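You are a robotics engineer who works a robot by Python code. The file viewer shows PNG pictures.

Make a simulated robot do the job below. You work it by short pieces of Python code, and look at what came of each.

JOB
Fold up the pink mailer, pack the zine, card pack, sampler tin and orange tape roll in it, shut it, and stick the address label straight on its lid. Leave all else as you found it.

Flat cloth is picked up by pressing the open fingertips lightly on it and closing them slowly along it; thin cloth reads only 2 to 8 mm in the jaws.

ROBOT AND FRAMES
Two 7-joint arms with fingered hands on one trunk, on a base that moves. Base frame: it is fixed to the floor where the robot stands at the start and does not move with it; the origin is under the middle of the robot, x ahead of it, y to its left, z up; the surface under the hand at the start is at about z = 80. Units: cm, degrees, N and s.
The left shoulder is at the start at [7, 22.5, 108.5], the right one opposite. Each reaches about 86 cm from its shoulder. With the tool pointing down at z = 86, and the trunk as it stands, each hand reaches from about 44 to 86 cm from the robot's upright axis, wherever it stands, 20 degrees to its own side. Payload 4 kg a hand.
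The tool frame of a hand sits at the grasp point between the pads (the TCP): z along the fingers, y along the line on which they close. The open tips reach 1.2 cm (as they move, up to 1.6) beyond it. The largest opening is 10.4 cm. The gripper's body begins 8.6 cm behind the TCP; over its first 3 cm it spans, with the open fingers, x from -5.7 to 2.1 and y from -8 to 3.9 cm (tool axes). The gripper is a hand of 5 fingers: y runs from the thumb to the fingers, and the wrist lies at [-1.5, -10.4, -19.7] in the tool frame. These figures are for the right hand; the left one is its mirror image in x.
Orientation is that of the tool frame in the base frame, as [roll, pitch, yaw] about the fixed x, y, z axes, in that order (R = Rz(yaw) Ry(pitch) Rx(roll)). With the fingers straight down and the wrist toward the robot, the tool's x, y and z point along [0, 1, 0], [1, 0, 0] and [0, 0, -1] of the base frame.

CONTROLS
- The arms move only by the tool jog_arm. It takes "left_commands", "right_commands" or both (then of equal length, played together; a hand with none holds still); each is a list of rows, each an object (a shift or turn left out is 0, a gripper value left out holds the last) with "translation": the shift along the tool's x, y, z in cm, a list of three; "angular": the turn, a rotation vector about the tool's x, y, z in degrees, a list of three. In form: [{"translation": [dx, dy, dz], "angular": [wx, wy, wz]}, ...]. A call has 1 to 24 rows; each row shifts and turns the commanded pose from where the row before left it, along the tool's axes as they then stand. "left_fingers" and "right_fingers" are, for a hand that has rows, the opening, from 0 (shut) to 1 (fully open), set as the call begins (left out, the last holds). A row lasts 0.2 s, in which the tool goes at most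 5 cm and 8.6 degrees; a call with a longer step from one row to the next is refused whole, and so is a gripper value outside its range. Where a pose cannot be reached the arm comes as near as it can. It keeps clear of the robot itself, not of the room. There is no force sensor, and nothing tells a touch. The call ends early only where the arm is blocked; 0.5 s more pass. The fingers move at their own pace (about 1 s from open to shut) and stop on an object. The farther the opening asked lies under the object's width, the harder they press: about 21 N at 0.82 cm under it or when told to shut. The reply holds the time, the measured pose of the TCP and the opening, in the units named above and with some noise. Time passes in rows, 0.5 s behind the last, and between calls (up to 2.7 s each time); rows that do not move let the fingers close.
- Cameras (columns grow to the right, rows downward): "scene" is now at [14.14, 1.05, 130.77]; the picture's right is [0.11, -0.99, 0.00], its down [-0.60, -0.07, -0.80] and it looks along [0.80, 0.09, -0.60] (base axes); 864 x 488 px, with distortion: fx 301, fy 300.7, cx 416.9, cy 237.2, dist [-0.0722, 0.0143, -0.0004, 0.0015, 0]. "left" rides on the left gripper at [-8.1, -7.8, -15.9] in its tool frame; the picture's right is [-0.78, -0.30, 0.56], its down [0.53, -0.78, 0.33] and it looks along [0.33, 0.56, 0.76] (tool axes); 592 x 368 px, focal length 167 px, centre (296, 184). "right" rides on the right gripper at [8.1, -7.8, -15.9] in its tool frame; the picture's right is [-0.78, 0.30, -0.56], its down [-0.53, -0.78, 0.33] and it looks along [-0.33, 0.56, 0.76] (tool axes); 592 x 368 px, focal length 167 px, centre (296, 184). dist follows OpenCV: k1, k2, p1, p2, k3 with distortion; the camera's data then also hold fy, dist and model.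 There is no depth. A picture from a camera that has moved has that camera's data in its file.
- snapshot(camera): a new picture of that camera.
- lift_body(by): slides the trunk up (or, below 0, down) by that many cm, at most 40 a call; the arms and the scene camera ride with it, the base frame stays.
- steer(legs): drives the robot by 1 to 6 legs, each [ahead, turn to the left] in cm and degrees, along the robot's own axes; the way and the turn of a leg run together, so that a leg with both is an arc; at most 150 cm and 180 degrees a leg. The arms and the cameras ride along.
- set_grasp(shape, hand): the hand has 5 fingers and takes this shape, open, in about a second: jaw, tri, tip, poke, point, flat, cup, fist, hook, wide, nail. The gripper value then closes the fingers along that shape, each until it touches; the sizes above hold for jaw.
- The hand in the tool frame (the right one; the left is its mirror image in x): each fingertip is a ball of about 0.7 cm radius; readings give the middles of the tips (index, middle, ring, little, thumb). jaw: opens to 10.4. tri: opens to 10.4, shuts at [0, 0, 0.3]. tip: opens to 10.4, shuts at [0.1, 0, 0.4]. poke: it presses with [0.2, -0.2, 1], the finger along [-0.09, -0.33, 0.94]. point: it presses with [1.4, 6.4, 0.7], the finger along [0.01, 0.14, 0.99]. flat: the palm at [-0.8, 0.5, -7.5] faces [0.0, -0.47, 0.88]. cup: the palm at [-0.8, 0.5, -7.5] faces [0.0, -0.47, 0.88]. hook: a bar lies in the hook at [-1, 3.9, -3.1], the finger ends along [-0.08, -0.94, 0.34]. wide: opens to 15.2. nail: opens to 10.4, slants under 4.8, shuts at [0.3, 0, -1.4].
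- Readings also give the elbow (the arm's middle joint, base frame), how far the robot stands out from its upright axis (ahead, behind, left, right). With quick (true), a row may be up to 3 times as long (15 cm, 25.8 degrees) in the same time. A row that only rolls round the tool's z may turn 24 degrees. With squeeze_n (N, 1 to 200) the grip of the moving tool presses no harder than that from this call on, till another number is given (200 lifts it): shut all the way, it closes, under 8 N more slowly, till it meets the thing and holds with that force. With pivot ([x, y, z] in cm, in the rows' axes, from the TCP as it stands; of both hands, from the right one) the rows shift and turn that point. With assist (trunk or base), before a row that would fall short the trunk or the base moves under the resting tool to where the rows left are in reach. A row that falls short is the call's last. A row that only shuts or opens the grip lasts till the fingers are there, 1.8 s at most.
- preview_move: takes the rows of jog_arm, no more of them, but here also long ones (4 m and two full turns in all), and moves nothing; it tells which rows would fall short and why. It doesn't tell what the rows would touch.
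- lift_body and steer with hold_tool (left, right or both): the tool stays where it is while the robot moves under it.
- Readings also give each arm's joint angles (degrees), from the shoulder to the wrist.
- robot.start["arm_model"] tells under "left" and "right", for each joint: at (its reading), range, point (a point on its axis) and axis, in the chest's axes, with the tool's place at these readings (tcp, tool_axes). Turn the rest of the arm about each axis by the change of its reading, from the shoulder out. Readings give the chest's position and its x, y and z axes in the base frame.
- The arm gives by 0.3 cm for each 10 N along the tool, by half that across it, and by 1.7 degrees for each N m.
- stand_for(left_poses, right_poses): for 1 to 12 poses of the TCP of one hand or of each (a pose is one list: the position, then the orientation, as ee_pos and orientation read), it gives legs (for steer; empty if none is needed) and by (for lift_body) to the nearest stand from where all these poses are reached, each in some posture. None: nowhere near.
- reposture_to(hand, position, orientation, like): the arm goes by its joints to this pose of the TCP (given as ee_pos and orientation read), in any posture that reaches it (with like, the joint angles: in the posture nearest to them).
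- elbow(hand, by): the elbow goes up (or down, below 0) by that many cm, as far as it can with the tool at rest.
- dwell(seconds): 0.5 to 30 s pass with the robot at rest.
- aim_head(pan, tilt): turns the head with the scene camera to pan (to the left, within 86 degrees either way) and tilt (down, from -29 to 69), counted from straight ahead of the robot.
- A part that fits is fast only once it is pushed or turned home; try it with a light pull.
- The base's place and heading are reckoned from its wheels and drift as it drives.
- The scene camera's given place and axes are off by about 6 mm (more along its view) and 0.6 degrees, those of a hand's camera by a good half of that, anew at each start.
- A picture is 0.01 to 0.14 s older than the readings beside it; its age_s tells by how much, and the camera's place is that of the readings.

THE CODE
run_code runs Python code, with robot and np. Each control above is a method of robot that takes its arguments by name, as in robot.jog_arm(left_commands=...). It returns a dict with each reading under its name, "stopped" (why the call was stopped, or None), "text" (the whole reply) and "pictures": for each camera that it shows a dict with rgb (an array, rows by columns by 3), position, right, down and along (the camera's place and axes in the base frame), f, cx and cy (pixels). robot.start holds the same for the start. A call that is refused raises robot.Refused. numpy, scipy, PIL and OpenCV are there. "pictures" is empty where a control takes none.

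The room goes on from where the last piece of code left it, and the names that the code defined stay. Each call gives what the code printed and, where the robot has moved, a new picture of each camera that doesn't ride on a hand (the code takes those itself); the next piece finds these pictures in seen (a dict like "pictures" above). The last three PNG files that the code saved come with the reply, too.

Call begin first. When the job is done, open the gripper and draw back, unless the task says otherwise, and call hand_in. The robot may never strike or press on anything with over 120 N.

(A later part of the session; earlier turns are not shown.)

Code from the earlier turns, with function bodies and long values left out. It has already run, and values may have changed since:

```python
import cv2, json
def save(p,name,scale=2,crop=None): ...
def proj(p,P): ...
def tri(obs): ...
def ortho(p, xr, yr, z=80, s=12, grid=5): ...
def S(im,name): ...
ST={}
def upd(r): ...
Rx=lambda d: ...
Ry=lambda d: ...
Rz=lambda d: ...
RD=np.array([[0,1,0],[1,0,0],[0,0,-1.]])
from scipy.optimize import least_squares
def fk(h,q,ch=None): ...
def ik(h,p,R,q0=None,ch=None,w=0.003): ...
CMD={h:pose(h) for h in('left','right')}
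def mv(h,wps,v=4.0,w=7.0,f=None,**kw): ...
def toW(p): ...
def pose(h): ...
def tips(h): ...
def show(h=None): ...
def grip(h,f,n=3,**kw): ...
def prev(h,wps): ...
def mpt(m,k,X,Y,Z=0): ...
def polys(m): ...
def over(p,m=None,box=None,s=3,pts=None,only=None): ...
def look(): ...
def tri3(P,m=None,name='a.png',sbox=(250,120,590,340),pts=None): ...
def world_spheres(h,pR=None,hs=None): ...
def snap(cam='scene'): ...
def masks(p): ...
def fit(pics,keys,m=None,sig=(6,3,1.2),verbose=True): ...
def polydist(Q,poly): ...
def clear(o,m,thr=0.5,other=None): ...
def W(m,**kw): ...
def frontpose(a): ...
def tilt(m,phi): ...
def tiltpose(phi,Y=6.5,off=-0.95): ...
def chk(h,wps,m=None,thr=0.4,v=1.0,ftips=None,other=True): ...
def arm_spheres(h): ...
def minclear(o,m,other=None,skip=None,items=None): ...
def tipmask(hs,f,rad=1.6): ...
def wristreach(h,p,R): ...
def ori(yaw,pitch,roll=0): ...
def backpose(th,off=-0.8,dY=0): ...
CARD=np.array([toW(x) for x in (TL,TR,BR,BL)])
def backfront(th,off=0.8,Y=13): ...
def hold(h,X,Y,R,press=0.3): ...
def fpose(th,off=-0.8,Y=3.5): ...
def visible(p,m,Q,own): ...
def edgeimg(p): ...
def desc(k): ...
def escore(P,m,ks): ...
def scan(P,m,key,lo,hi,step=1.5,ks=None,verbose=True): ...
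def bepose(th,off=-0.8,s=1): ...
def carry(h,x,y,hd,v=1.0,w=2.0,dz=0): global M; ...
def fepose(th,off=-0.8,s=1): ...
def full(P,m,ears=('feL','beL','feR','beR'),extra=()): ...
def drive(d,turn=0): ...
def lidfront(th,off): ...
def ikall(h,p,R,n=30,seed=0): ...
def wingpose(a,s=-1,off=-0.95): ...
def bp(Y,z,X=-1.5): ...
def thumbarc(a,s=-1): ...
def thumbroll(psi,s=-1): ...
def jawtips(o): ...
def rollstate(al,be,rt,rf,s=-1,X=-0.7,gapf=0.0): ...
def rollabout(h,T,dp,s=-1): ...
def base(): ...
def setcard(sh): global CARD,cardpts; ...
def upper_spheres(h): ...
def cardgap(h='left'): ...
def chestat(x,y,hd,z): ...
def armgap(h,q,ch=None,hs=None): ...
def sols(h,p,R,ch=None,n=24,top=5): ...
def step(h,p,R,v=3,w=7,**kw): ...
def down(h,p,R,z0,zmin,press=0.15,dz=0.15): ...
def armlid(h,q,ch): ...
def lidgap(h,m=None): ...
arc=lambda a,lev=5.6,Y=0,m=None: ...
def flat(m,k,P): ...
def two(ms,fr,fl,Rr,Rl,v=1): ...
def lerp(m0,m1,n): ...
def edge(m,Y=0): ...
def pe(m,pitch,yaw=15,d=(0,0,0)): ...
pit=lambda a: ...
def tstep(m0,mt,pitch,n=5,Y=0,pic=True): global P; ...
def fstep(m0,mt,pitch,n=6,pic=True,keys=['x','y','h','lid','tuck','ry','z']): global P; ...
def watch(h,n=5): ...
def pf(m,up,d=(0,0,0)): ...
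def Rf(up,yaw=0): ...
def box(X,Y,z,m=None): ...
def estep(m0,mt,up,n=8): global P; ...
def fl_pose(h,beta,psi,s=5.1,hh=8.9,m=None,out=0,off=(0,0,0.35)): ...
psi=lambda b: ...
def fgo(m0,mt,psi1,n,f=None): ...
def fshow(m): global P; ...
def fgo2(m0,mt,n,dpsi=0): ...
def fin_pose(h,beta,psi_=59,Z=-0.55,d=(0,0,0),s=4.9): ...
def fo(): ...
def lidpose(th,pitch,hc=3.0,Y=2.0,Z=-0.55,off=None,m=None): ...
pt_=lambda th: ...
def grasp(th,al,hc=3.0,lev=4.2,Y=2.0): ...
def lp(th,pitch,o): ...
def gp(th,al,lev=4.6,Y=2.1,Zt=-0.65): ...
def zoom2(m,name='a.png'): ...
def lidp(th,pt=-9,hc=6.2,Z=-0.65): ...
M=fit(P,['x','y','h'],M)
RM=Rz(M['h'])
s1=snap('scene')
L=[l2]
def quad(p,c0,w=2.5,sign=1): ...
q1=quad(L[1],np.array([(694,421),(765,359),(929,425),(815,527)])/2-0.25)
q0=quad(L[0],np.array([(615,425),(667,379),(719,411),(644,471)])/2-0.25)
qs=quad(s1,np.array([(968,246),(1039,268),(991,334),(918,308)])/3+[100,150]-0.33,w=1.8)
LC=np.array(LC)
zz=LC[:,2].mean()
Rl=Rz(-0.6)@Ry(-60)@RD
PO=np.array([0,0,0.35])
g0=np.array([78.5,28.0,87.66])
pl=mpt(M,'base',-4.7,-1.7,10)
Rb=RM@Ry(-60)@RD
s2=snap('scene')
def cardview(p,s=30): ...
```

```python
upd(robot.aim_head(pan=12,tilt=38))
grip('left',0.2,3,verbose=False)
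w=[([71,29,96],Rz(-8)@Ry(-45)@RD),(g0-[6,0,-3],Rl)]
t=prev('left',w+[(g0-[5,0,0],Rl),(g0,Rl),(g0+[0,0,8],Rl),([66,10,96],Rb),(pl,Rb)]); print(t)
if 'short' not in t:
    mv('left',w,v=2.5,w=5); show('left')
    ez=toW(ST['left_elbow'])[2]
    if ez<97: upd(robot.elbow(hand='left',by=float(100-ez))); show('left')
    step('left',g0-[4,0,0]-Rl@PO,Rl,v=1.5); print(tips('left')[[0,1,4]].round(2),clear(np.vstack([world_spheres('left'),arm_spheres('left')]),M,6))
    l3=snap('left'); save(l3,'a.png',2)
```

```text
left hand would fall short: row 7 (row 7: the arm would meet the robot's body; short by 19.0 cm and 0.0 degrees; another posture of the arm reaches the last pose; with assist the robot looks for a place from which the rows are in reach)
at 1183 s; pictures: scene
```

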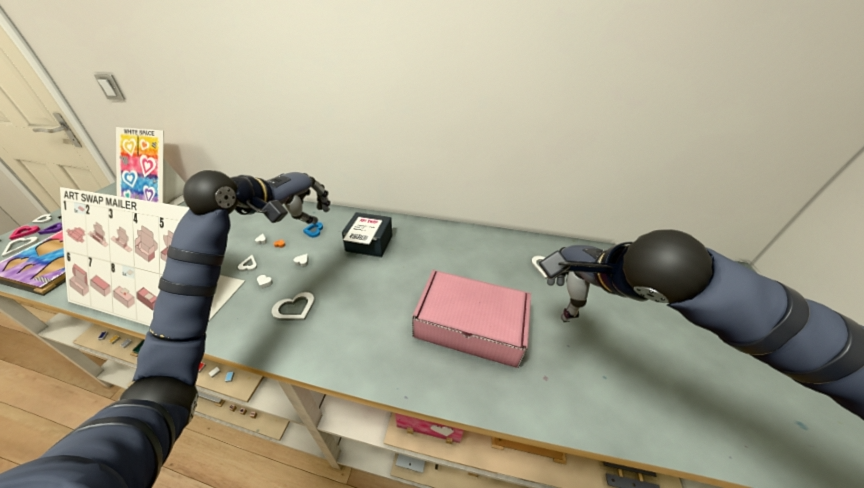

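```python
mv('left',w,v=2.5,w=5); show('left')
ez=toW(ST['left_elbow'])[2]; upd(robot.elbow(hand='left',by=float(104-ez))); show('left'); print(cardgap('left'))
print(prev('left',[(g0-[5,0,0],Rl),(g0,Rl),(g0+[0,0,8],Rl),([66,10,96],Rb),(pl+[0,0,4],Rb),(pl,Rb),(pl-[6,0,0],Rb)]))
step('left',g0-[4,0,0]-Rl@PO,Rl,v=1.5); print(tips('left')[[0,1,4]].round(2),clear(np.vstack([world_spheres('left'),arm_spheres('left')]),M,6))
l3=snap('left'); save(l3,'a.png',2)
```

```text
left at [72.32 28.05 90.94] [119.6   0.1  89.4] err [-0.18  0.05  0.28] [-0.1 -0.4  0. ] w 2.04
left [72.32 28.05 90.94] [119.6   0.1  89.4] w 2.04 tri q [  13.    15.5    1.8   87.3 -117.4    5.1  133.1] elb [19.38 27.31 87.32]
left [72.32 28.05 90.89] [119.7   0.   89.4] w 2.04 tri q [  13.    16.4    0.9   87.3 -121.8    4.5  138.3] elb [19.57 28.08 87.47]
21.5
every row is in reach
left [74.1  28.19 88.06] [119.5   0.1  89.5] w 2.04 tri q [  16.8   23.8  -11.4   78.8 -116.6   -7.1  142.1] elb [21.   31.39 89.8 ]
   gap 21.1
[[75.26 27.25 89.4 ]
 [75.28 29.13 89.32]
 [73.47 28.23 86.35]] {'table:thumb': 5.5, 'table:wrist': 4.7, 'table:arm': 4.7}
at 1187 s; pictures: scene, a.png
```

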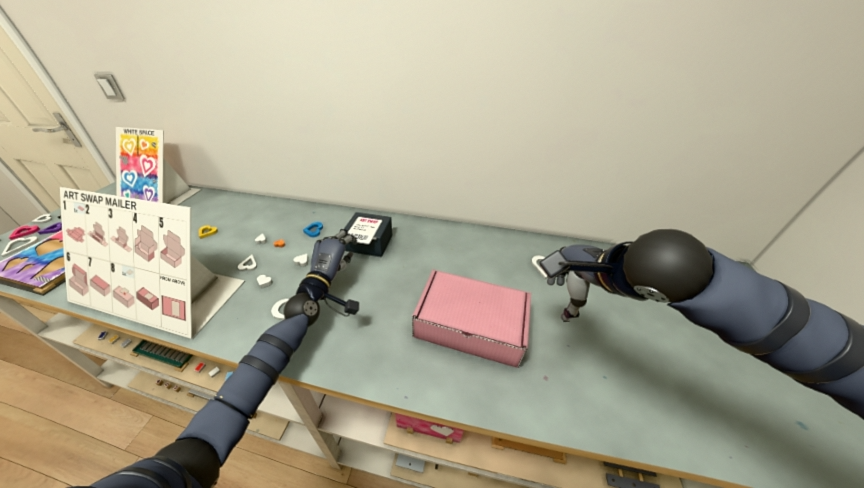

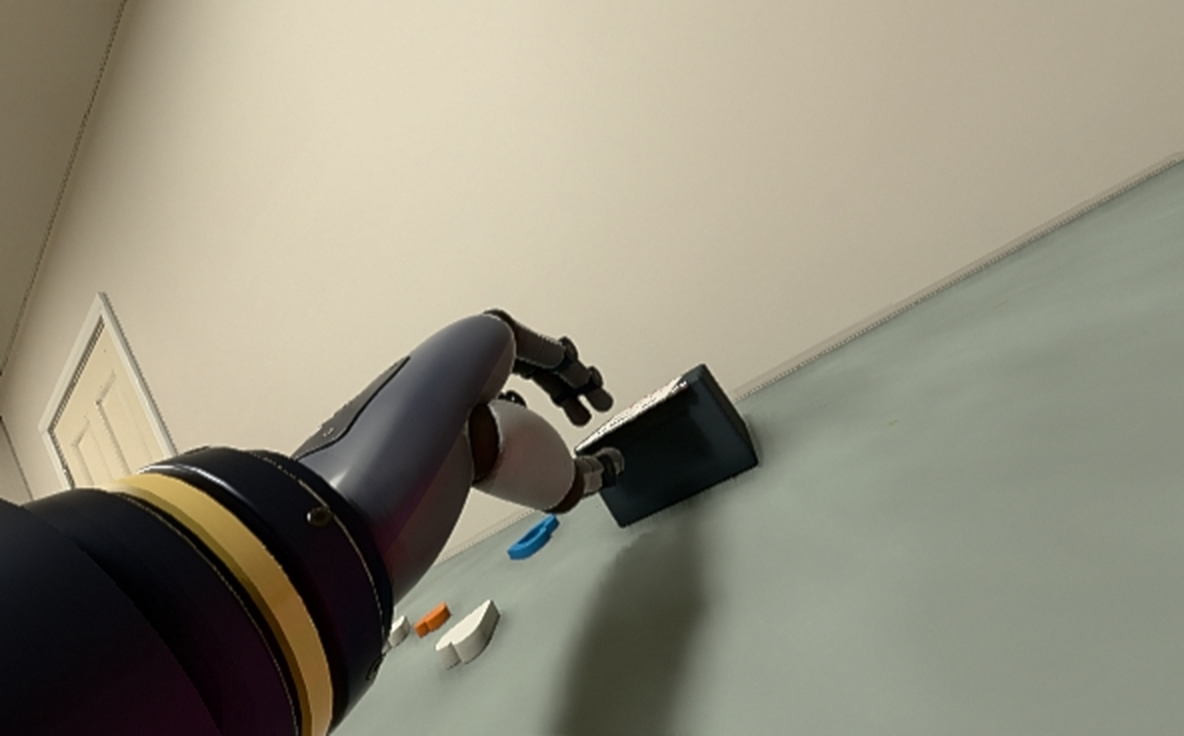

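```python
upd(robot.elbow(hand='left',by=8)); show('left')
step('right',[66,-14,100],Rz(25)@Ry(-15)@RD); step('right',[78,8,97],Rz(40)@Ry(-25)@RD)
print(clear(world_spheres('right'),M,5,world_spheres('left')))
e=pose('left')[0]-CMD['left'][0]; print(e)
mv('left',[(g0-[1.5,0,0.15]-Rl@PO,Rl),(g0-[-0.1,0.05,0.15]-Rl@PO,Rl)],v=0.8); print(tips('left')[[0,1,4]].round(2))
P=look()
def lview(name='a.png',c=None):
    c=np.array([81,28,87.7]) if c is None else np.array(c); ims=[]
    for p,r_ in zip(P,(45,60,55)):
        u,v=proj(p,c)[0]; u=int(np.clip(u,r_,p['rgb'].shape[1]-r_)); v=int(np.clip(v,r_,p['rgb'].shape[0]-r_)); ims.append(cv2.resize(p['rgb'][v-r_:v+r_,u-r_:u+r_],(540,540),interpolation=cv2.INTER_CUBIC))
    S(np.hstack(ims),name)
lview()
```

```text
left [74.07 28.15 88.07] [119.6   0.1  89.4] w 2.04 tri q [ 30.   43.3 -48.2  78.9 -78.6 -30.7 132.1] elb [23.68 39.98 97.19]
right [ 66.01 -14.16  99.98] [165.2   0.2 114.9] w 5.75 jaw q [ 70.8  42.2 -67.6 104.9  47.3 -59.8  39.7] elb [ 35.67 -46.99 110.26]
   gap 65.8
right [78.04  7.97 96.94] [155.5   0.4 130. ] w 5.75 jaw q [ 74.6   3.2 -73.3  52.6  55.7 -32.1  13.8] elb [ 42.72 -26.01 109.77]
   gap 48.0
{}
[-0.11  0.17  0.2 ]
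left at [78.22 28.04 87.88] [119.6   0.1  89.3] err [-0.08  0.08  0.2 ] [-0.1 -0.4 -0.1] w 2.04
[[79.38 27.1  89.22]
 [79.41 28.98 89.14]
 [77.59 28.08 86.17]]
at 1194 s; pictures: scene, a.png
```

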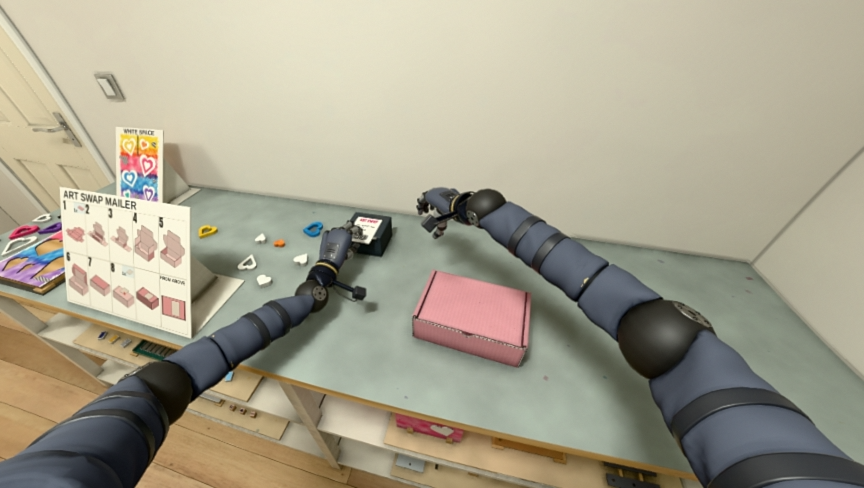

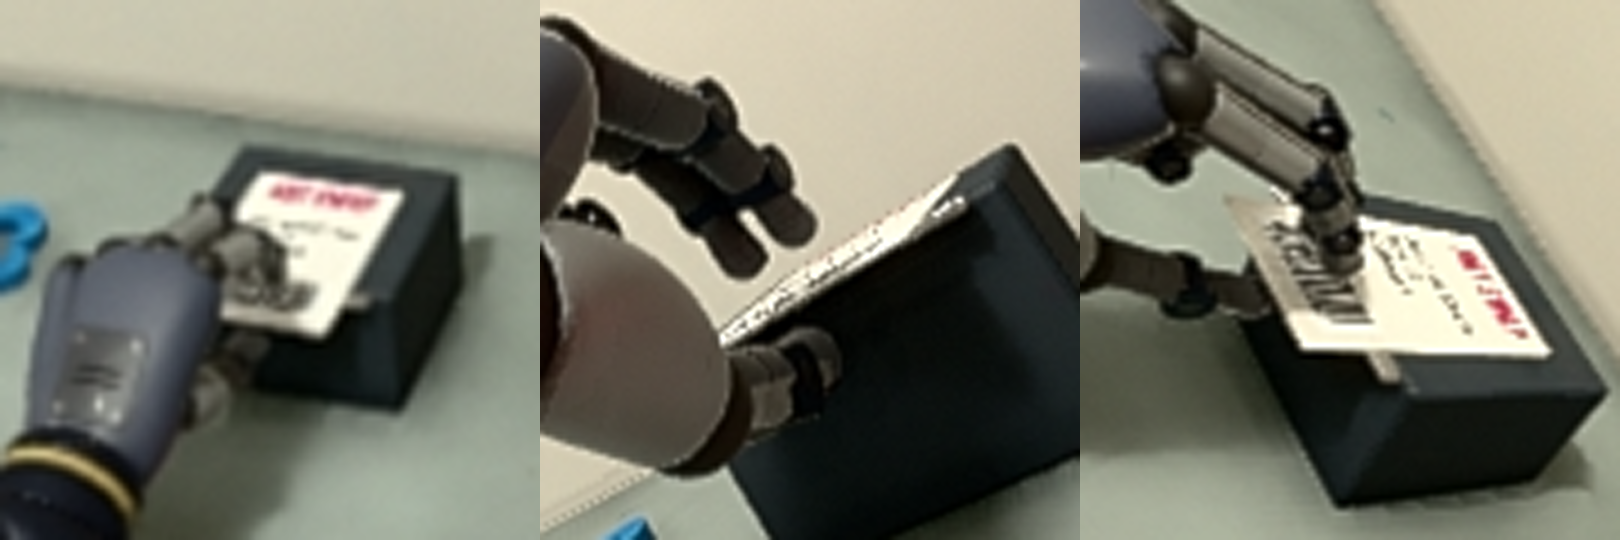

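```python
mv('left',[(g0-[-0.4,0.05,0.1]-Rl@PO,Rl)],v=0.5,verbose=False)
grip('left',0.0,7,squeeze_n=10); print(tips('left')[[0,1,4]].round(2),ST['left_fingertips'])
P=look(); lview()
```

```text
left at [78.55 28.08 88.04] [119.4   0.1  89.3] err [-0.05  0.12  0.31] [-0.1 -0.6 -0.1] w 0.2
[[79.13 27.25 88.38]
 [79.07 28.92 88.35]
 [78.39 28.   87.2 ]] [[-0.82, 0.59, 0.35], [0.85, 0.52, 0.29], [2.53, -0.6, -6.43], [3.66, -0.69, -6.95], [-0.08, -0.81, 0.28]]
at 1197 s; pictures: scene, a.png
```

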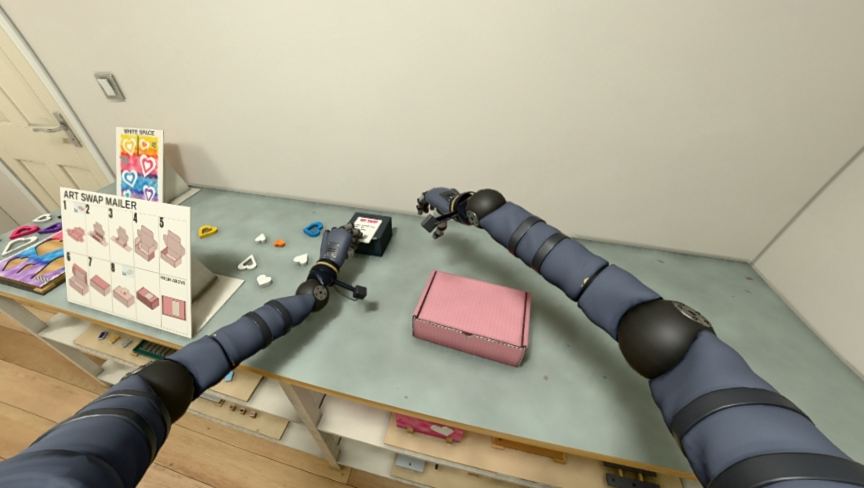

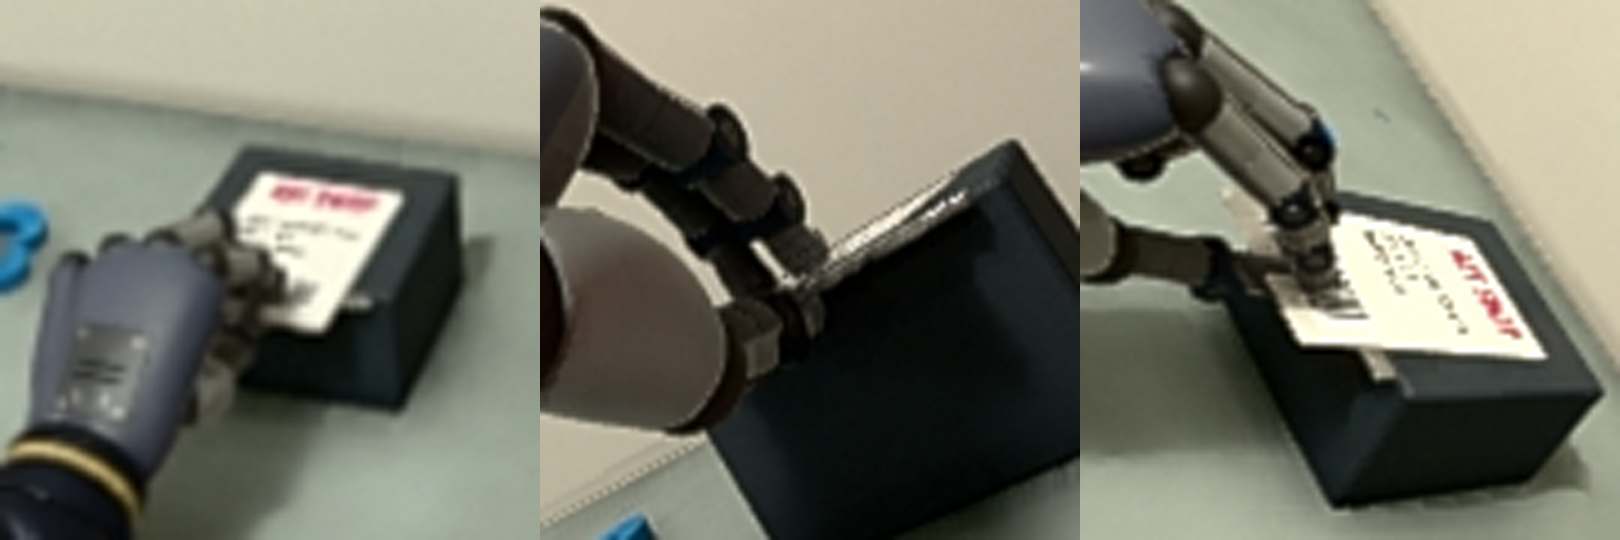

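```python
p0=CMD['left'][0].copy()
mv('left',[(p0+[0.02,0,0.6],Rl),(p0+[0.1,0,1.5],Rl)],v=0.3); print(ST['left_fingertips'])
P=look(); lview()
```

```text
left at [78.55 28.01 89.42] [119.5   0.1  89.4] err [-0.15  0.05  0.19] [-0.1 -0.5  0. ] w 0.23
[[-0.79, 0.48, 0.25], [0.96, 0.52, 0.29], [2.49, -0.4, -6.57], [3.68, -0.59, -7.07], [-0.06, -0.7, 0.16]]
at 1199 s; pictures: scene, a.png
```

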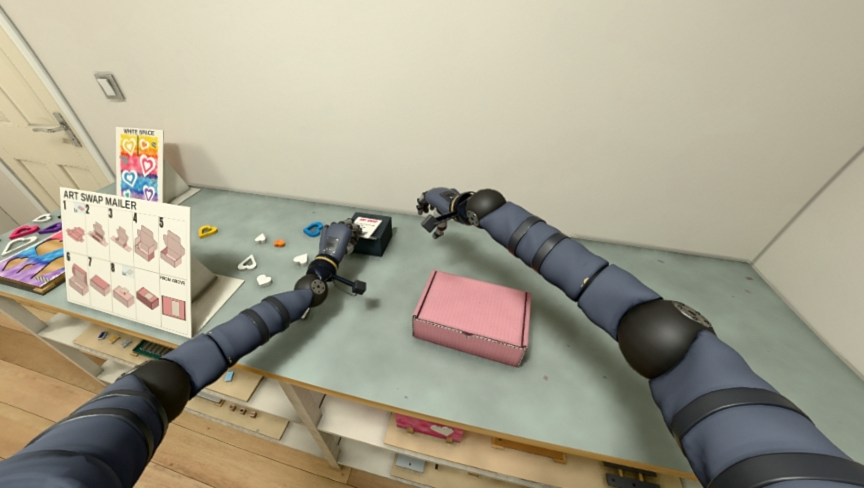

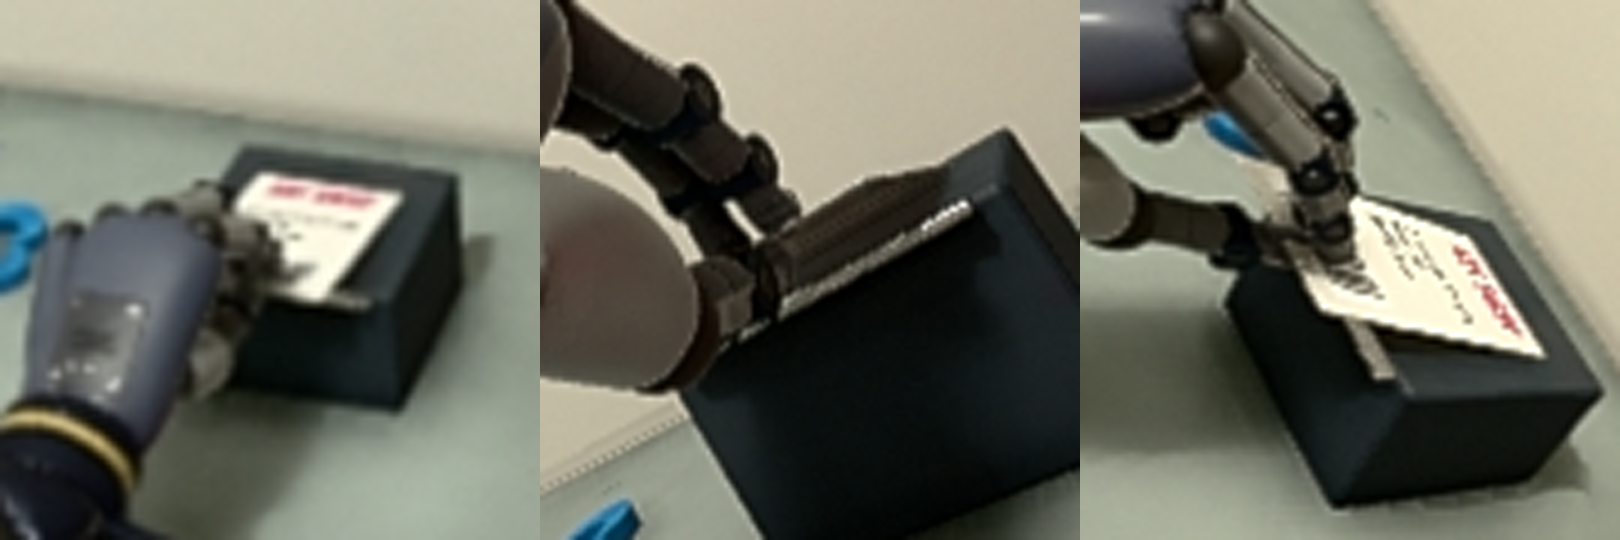

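```python
mv('left',[(p0+[0.3,0,3.5],Rl)],v=0.4,verbose=False); P=look(); lview('a.png',[82,28,89])
mv('left',[(p0+[0.5,0,6],Rl),(p0+[0.5,0,9],Rl)],v=0.5); print(ST['left_fingertips'])
P=look(); lview('b.png',[83,28,92])
```

```text
left at [78.96 28.01 96.96] [119.5   0.   89.5] err [-0.13  0.06  0.22] [-0.  -0.5  0.1] w 0.2
[[-0.79, 0.48, 0.25], [0.93, 0.5, 0.22], [2.49, -0.4, -6.57], [3.68, -0.59, -7.07], [0.03, -0.56, 0.22]]
at 1204 s; pictures: scene, a.png, b.png
```

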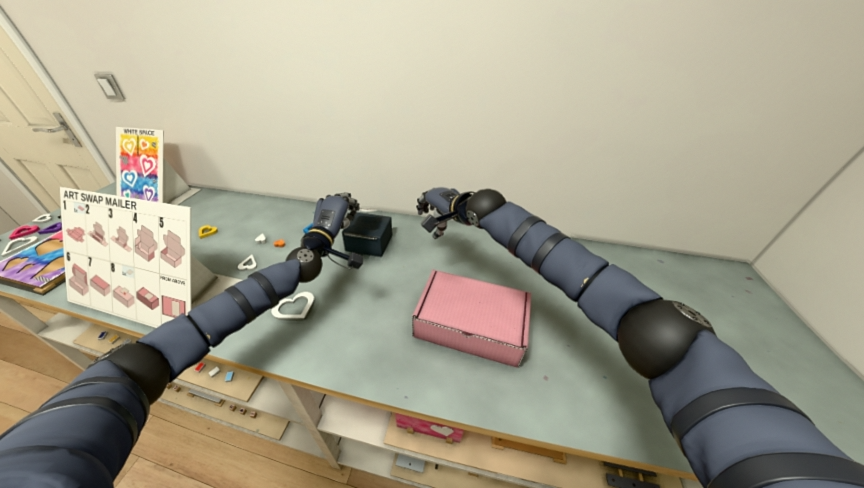

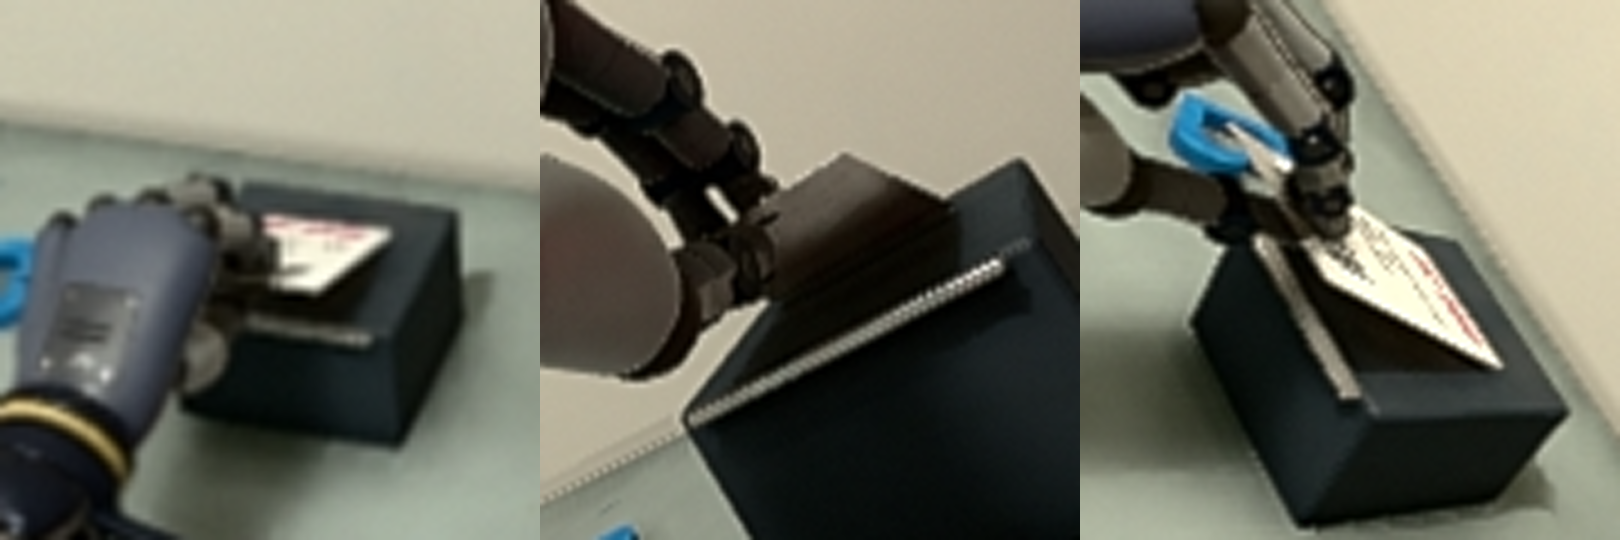

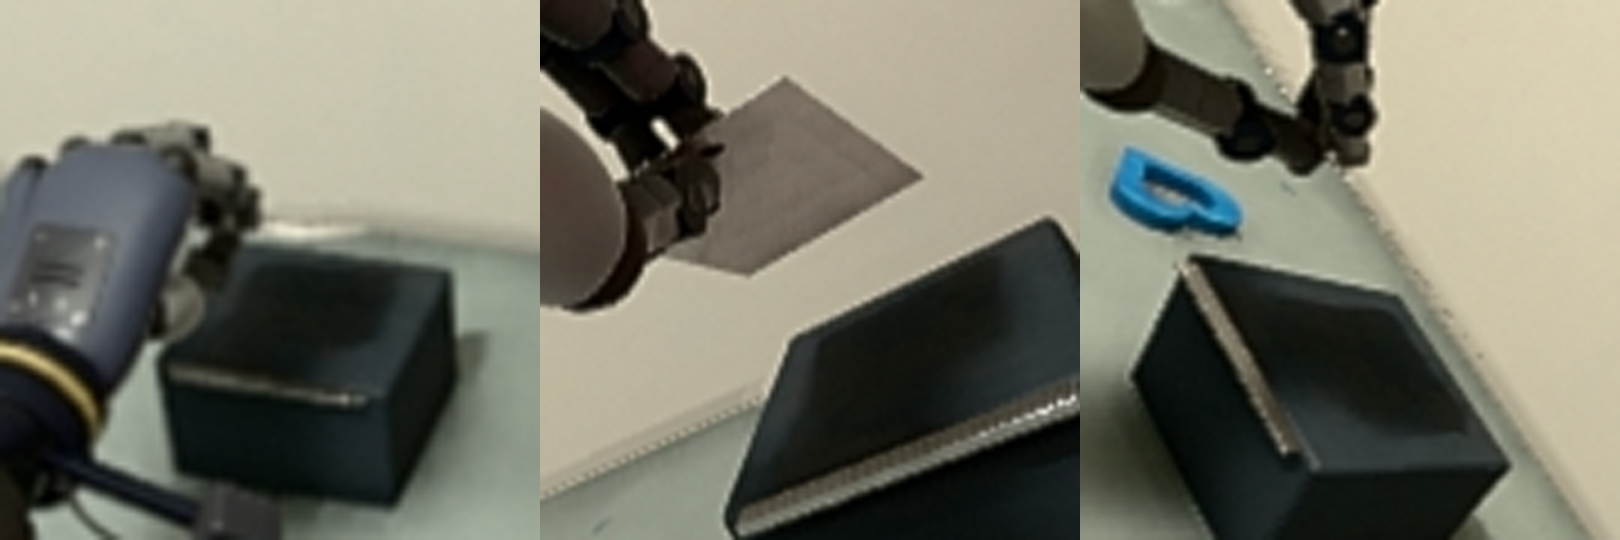

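```python
LW,LL=7.68,11.46
def labelpts(x):  # x: centre of near edge (3), yaw, nose-down, roll  in world
    R=Rz(x[3])@Ry(x[4])@Rx(x[5]); return np.array([[LL,LW/2,0],[LL,-LW/2,0],[0,-LW/2,0],[0,LW/2,0]])@R.T+x[:3]
u,v=proj(P[1],[83,28,92])[0]; u=int(u); v=int(v); k=120/540
px=np.array([(748-540,276),(922-540,176),(785-540,76)])*k+[u-60,v-60]-0.5+k/2
pin=tips('left')[[0,1]].mean(0)/2+tips('left')[4]/2
def rs(x):
    R=Rz(x[3])@Ry(x[4])@Rx(x[5]); l=(pin-x[:3])@R
    return np.r_[(proj(P[1],labelpts(x)[:3])-px).ravel(),l[2]*8,l[1]*3,(l[0]-1.3)*2]
s_=least_squares(rs,np.r_[pin-[1.1,0,-0.6],0,30,0]); print(s_.x.round(2),s_.fun.round(2),pin)
p,R=pose('left'); LT=(labelpts(s_.x)-p)@R; print(LT.round(2))
Rr=ori(90,0); grip('right',0.3,3,squeeze_n=200,verbose=False); print(ST['left_width'])
ok=step('right',[72,-8,99],Rz(60)@RD) and step('right',box(6,-6,99),Rr)
w=[([70,20,99],Rz(-3)@Ry(-60)@RD),(box(-4.5,8,98),Rb),(box(-4.5,-1.7,96),Rb)]
print(prev('left',w+[(box(-4.5,-1.7,89.5),Rb),(box(-11,-1.7,89.5),Rb)]),chk('left',w,thr=3))
```

```text
[78.04 28.09 97.49  1.48 30.22 -2.12] [-0.41  0.29  0.41 -0.35  0.06  0.13 -0.17 -0.17 -0.01] [79.14 28.06 96.82]
[[ 4.24 -0.35 10.27]
 [-3.42  0.06 10.5 ]
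 [-3.76  0.21 -0.95]
 [ 3.9  -0.21 -1.18]]
0.2
right [71.92 -8.02 98.79] [-179.8    0.3  149.9] w 2.94 jaw q [ 81.2  19.1 -70.5  59.3  88.  -65.5 -23.7] elb [ 42.55 -35.23 113.69]
   gap 60.0
right [ 68.   -11.88  99.06] [180.    0.3 174. ] w 2.94 jaw q [ 78.8  23.1 -65.1  59.7  98.8 -78.  -51.2] elb [ 41.91 -37.43 113.03]
   gap 62.7
every row is in reach {}
at 1208 s; pictures: scene
```

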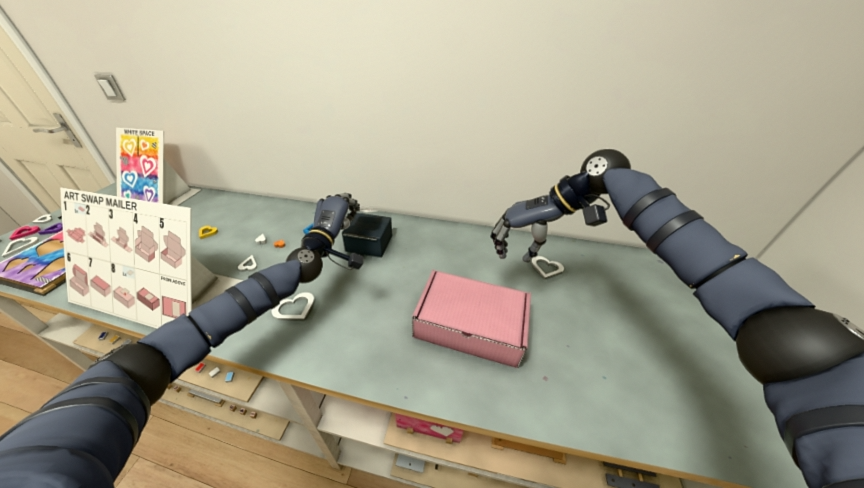

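```python
mv('left',w,v=2,w=4); show('left')
upd(robot.aim_head(pan=0,tilt=42))
P=look(); p,R=pose('left'); LWd=LT@R.T+p
M=fit(P,['x','y','h'],M)
tri3(P,M,'a.png',sbox=(330,190,530,350),pts=LWd); S(over(P[2],M,(120,100,400,368),4,pts=LWd,only=['lid']),'b.png')
```

```text
left at [57.93 -6.11 96.04] [119.6   0.1  83.8] err [-0.22  0.26  0.04] [-0.1 -0.4 -0. ] w 0.02
left [57.93 -6.11 96.04] [119.6   0.1  83.8] w 0.02 tri q [ 30.9  17.6 -70.  111.6 -56.6 -68.4  78.1] elb [27.24 26.92 90.86]
{'x': 62.91, 'y': -5.33, 'h': -6.77}
at 1214 s; pictures: scene, a.png, b.png
```

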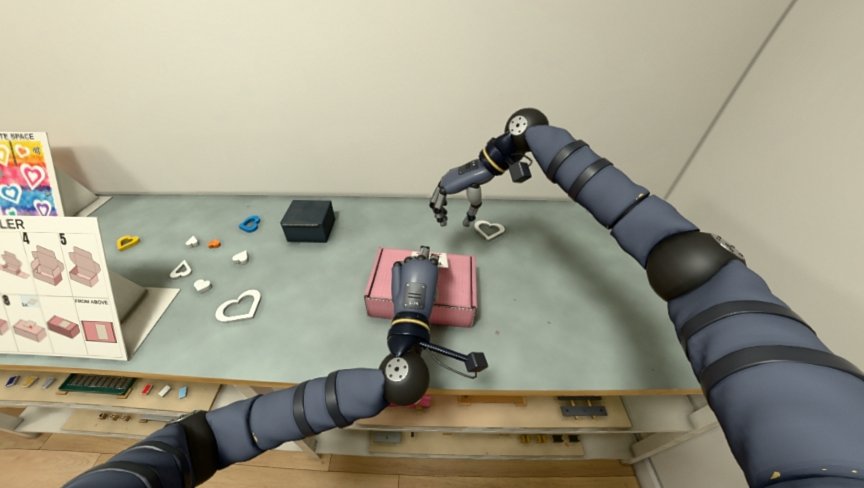

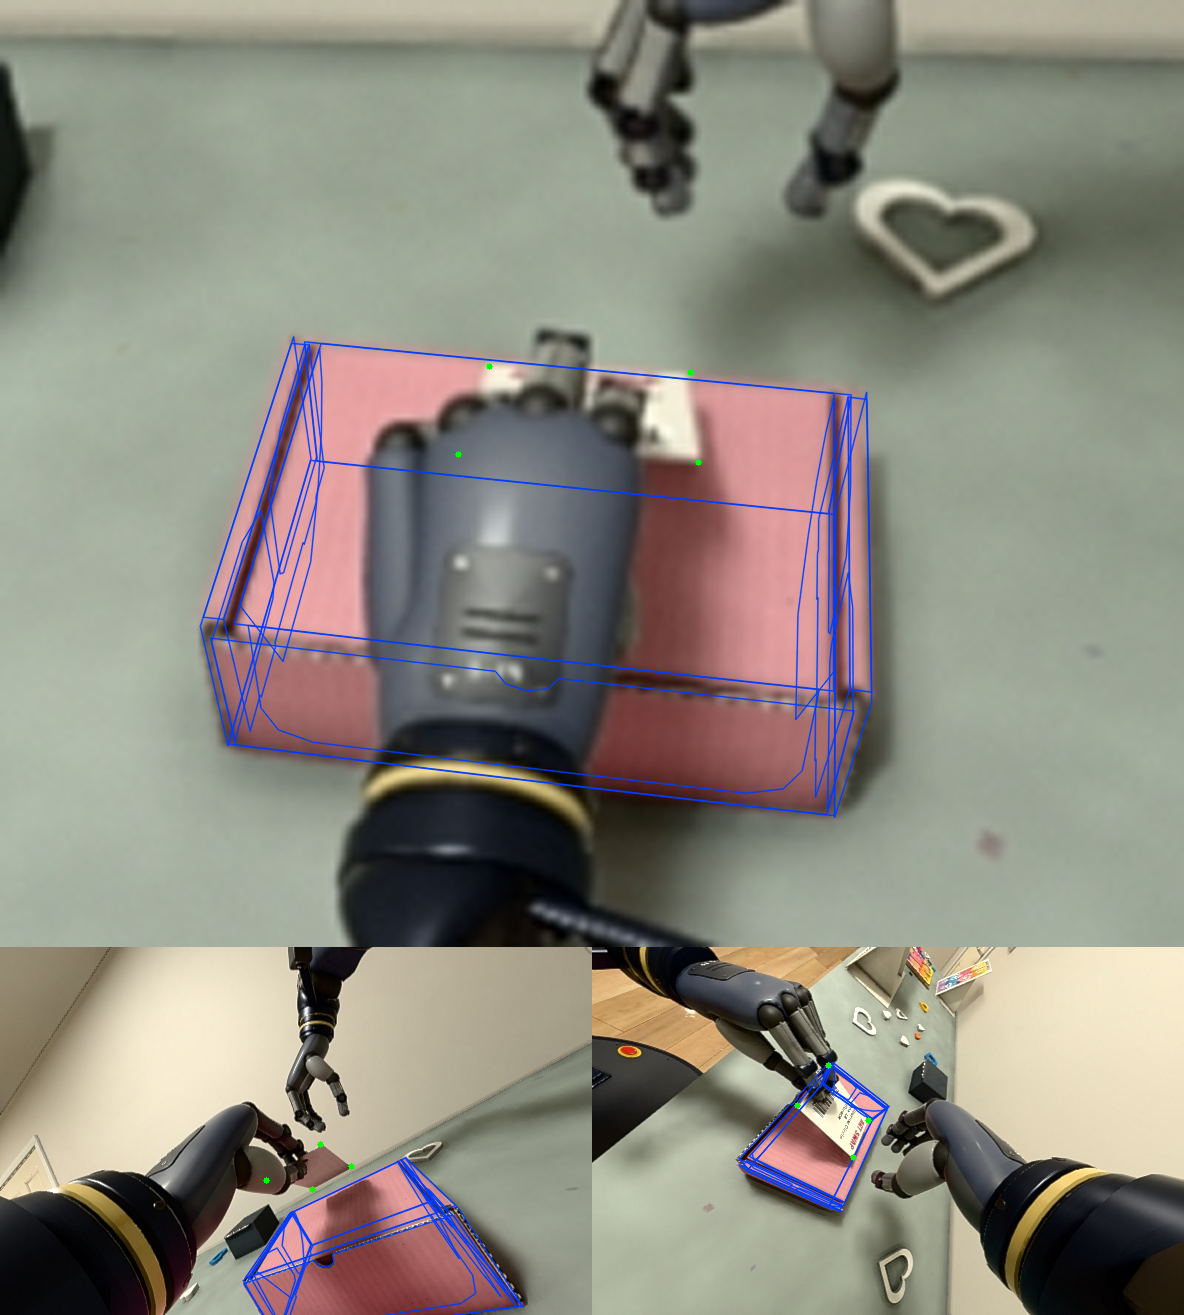

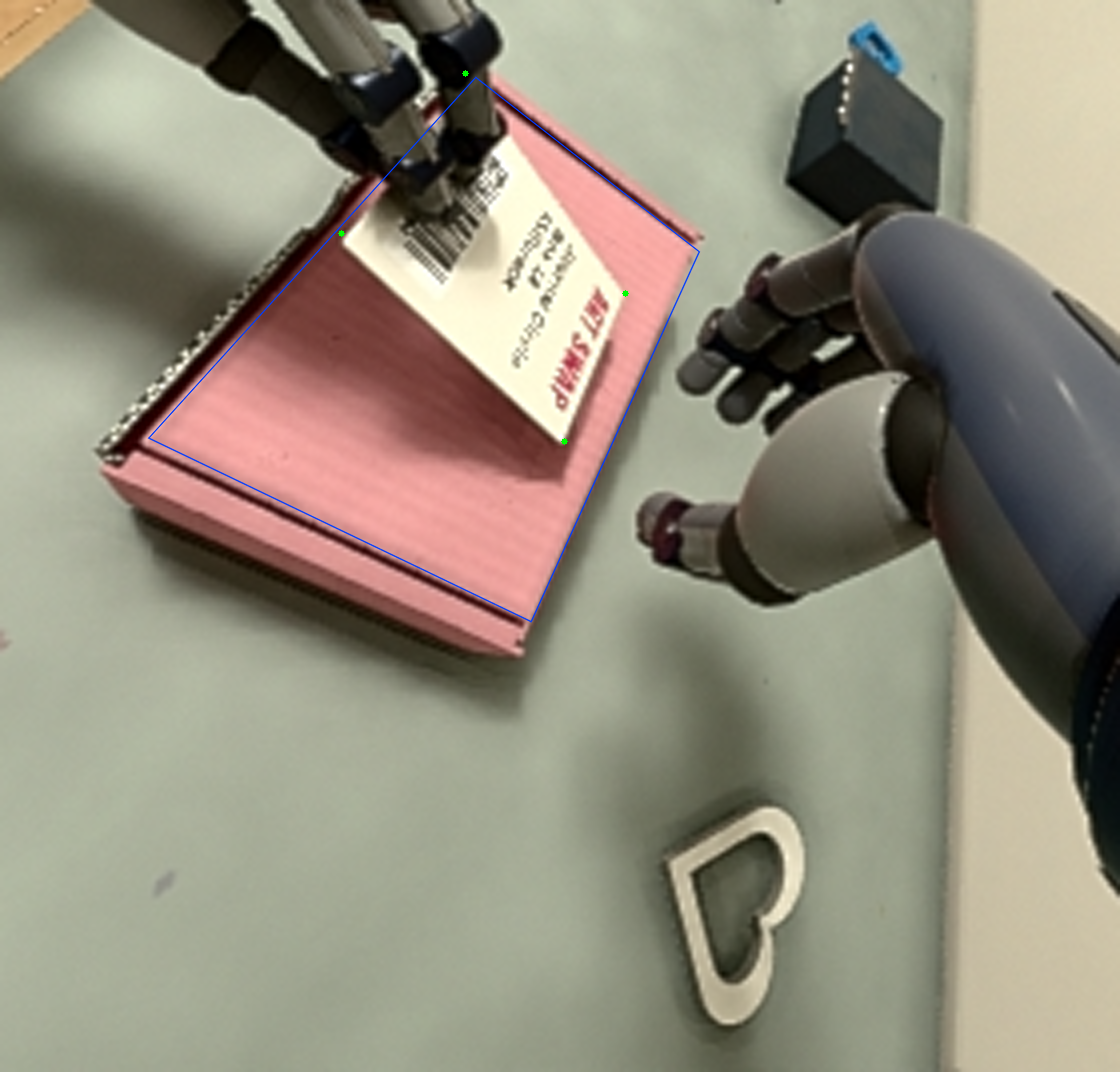

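```python
M=W(M,x=62.85,y=-5.2,h=-6.2); RM=Rz(M['h'])
def bortho(p,z=87.65,s=26,m=None,ex=(10,14),lab=None):
    m=m or M; xs=np.arange(ex[0],-ex[0],-1/s); ys=np.arange(ex[1],-ex[1],-1/s); X,Y=np.meshgrid(xs,ys,indexing='ij')
    Q=np.stack([X.ravel(),Y.ravel(),0*X.ravel()],-1)@Rz(m['h']).T+[m['x'],m['y'],z]
    uv=proj(p,Q).reshape(X.shape+(2,)).astype(np.float32); im=np.ascontiguousarray(cv2.remap(p['rgb'],uv[...,0],uv[...,1],cv2.INTER_CUBIC))
    T=lambda x,y:(int(round((ex[1]-y)*s)),int(round((ex[0]-x)*s)))
    def rect(x0,x1,y0,y1,c):
        for t in np.linspace(0,1,13):
            for q in (T(x0+(x1-x0)*t,y0),T(x0+(x1-x0)*t,y1),T(x0,y0+(y1-y0)*t),T(x1,y0+(y1-y0)*t)): cv2.circle(im,q,1,c,-1)
    rect(-7.2,7.5,-10.55,10.55,(0,0,255))
    if lab is not None: rect(lab[0]-LL/2,lab[0]+LL/2,lab[1]-LW/2,lab[1]+LW/2,(0,160,0))
    return im
S(np.hstack([bortho(P[0]),bortho(P[2])]),'a.png')
print((LWd-[M['x'],M['y'],0])@RM)
```

```text
[[ 3.97  2.81 90.66]
 [ 4.38 -4.86 90.92]
 [-5.5  -5.19 96.71]
 [-5.91  2.48 96.45]]
at 1214 s; pictures: a.png
```

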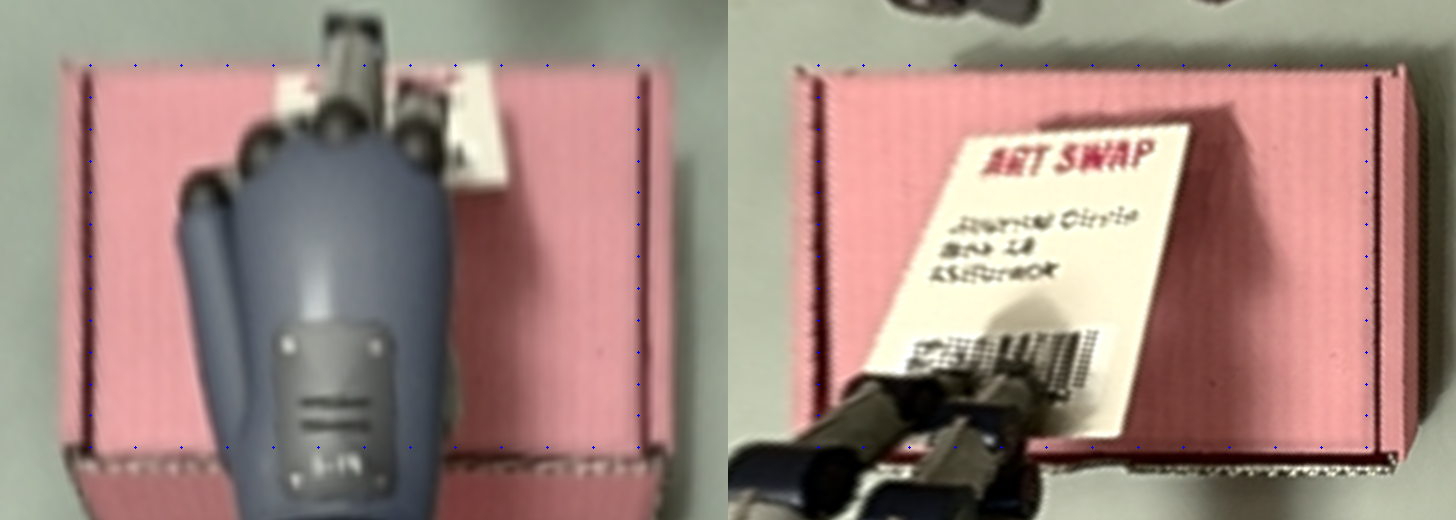

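```python
def labframe(C):
    ex=(C[0]+C[1]-C[2]-C[3]); ex/=np.linalg.norm(ex); ey=(C[0]+C[3]-C[1]-C[2]); ey-=ex*(ey@ex); ey/=np.linalg.norm(ey); return (C[0]+C[1])/2,np.stack([ex,ey,np.cross(ex,ey)],1)
fe,RL_=labframe(LT)   # far-edge centre and axes in the left tool frame
def labpose(X,Y,z,tilt):
    R=RM@Ry(tilt)@RL_.T; return (box(X,Y,z)-R@fe,R)
tg=labpose(5.78,-1.75,88.2,30); print(prev('left',[tg]),chk('left',[tg],thr=2.5))
mv('left',[tg],v=0.8,w=2); e=pose('left')[0]-tg[0]
mv('right',[(box(6,-3,96),Rr)],v=2,verbose=False)
P=look(); p,R=pose('left'); LWd=LT@R.T+p; print(((LWd-[M['x'],M['y'],0])@RM).round(2))
S(np.hstack([bortho(P[0],88.2,lab=(0.05,-1.75)),bortho(P[2],88.2,lab=(0.05,-1.75))]),'a.png'); S(over(P[2],None,(120,100,400,368),4,pts=LWd),'b.png')
```

```text
every row is in reach {}
left at [59.33 -6.72 93.56] [119.   -1.9  80.8] err [-0.12 -0.03  0.16] [ 0.  -0.4  0. ] w 0.01
[[ 5.68  2.   88.44]
 [ 5.67 -5.68 88.45]
 [-4.3  -5.66 94.1 ]
 [-4.29  2.02 94.09]]
at 1216 s; pictures: scene, a.png, b.png
```

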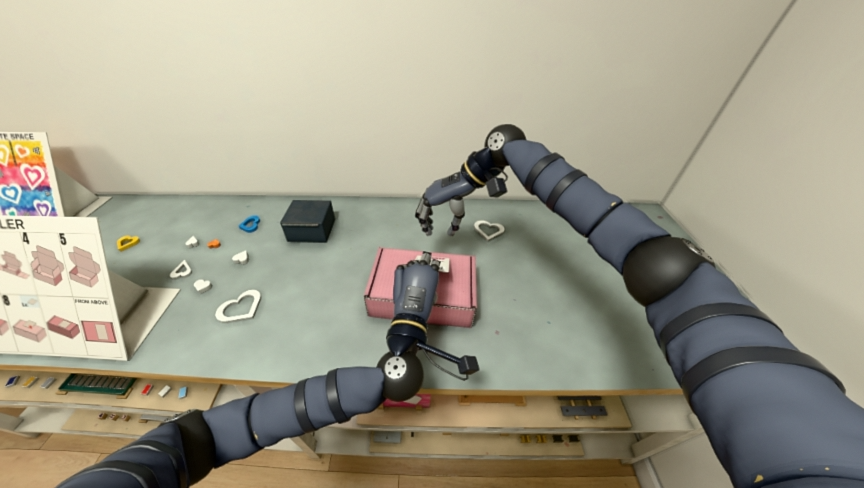

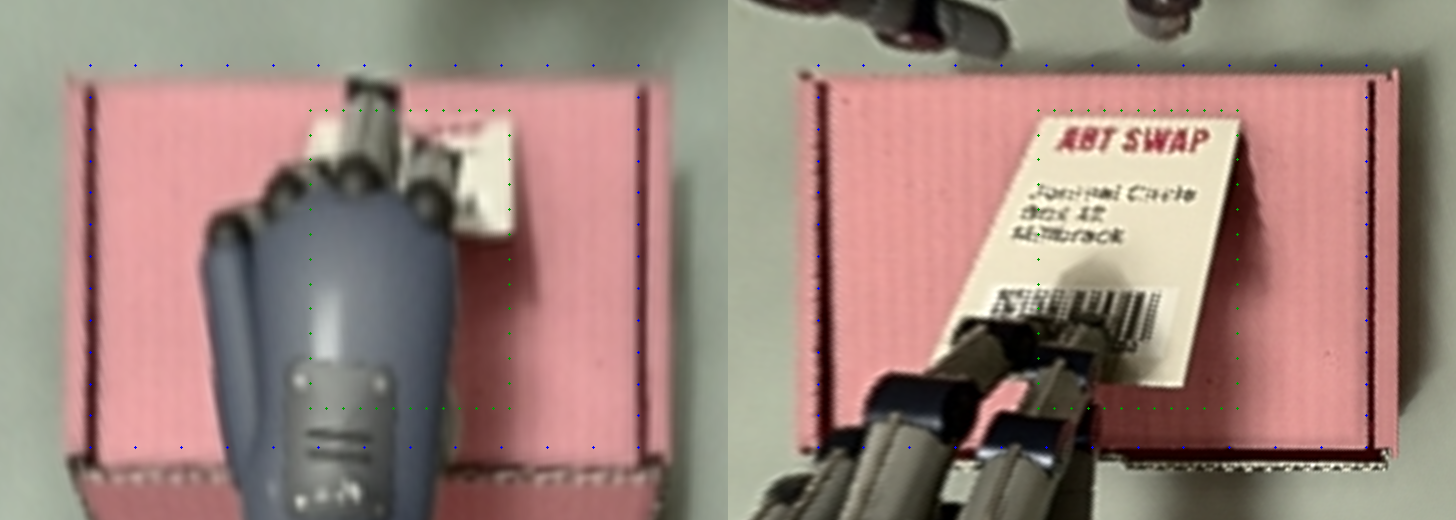

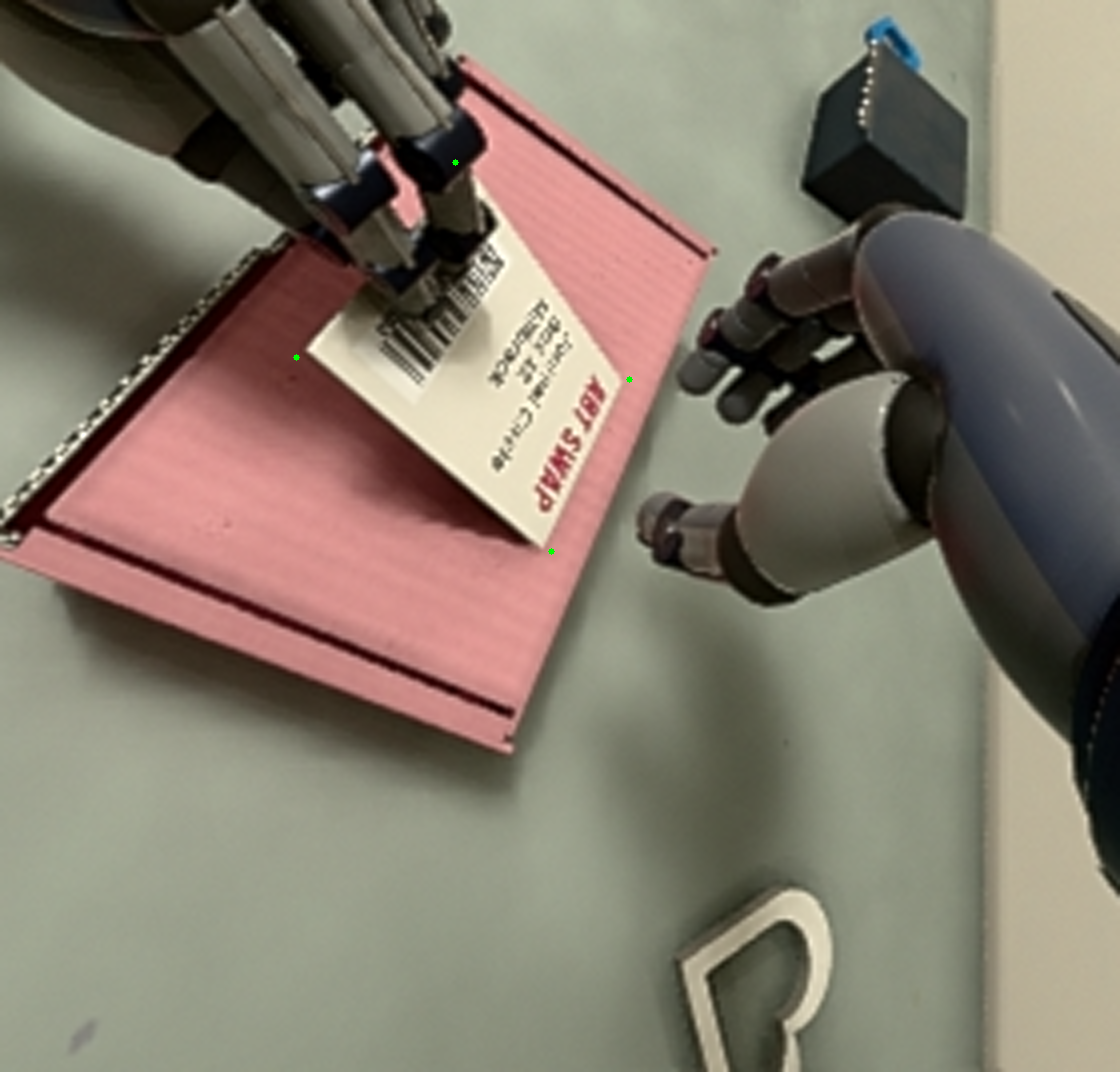

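```python
pinT=np.array([0.03,-0.03,0.25]); dist=np.linalg.norm(fe-pinT); print(dist,(pinT-fe)@RL_)
lp_=(pinT-fe)@RL_
def labarc(tilt,handtilt,z=87.48,X=6.0,Y=-1.7,yaw=0.6):
    F=box(X,Y,z); Rlab=RM@Rz(yaw)@Ry(tilt); R=RM@Rz(yaw)@Ry(handtilt)@RL_.T
    return (F+Rlab@lp_-R@pinT,R)
w=[labarc(30,30,z=87.9),labarc(30,30)]+[labarc(t,30-(30-t)*0.15) for t in (27,24,21,18,15,13)]
print(prev('left',w),chk('left',w,thr=1.5,other=False))
mv('left',w[:2],v=0.3,w=1.5,verbose=False); P=look(); a1=bortho(P[2],87.65,lab=(0.05,-1.8))
mv('left',w[2:],v=0.4,w=1.5); print(tips('left')[[0,1,4]].round(2))
P=look(); S(np.hstack([a1,bortho(P[2],87.65,lab=(0.05,-1.8))]),'a.png'); lview('b.png',box(0,-1.7,88.5))
```

```text
10.14501255902106 [-10.14  -0.08  -0.02]
every row is in reach {'lid:thumb': 0.5, 'front:thumb': 1.1, 'tuck:thumb': 0.9}
left at [58.41 -6.47 90.  ] [116.7  -2.1  81.3] err [-0.16  0.18  0.12] [ 0.1 -0.1 -0.1] w 0.01
[[58.84 -7.34 90.32]
 [59.01 -5.62 90.28]
 [58.34 -6.42 89.32]]
at 1220 s; pictures: scene, a.png, b.png
```

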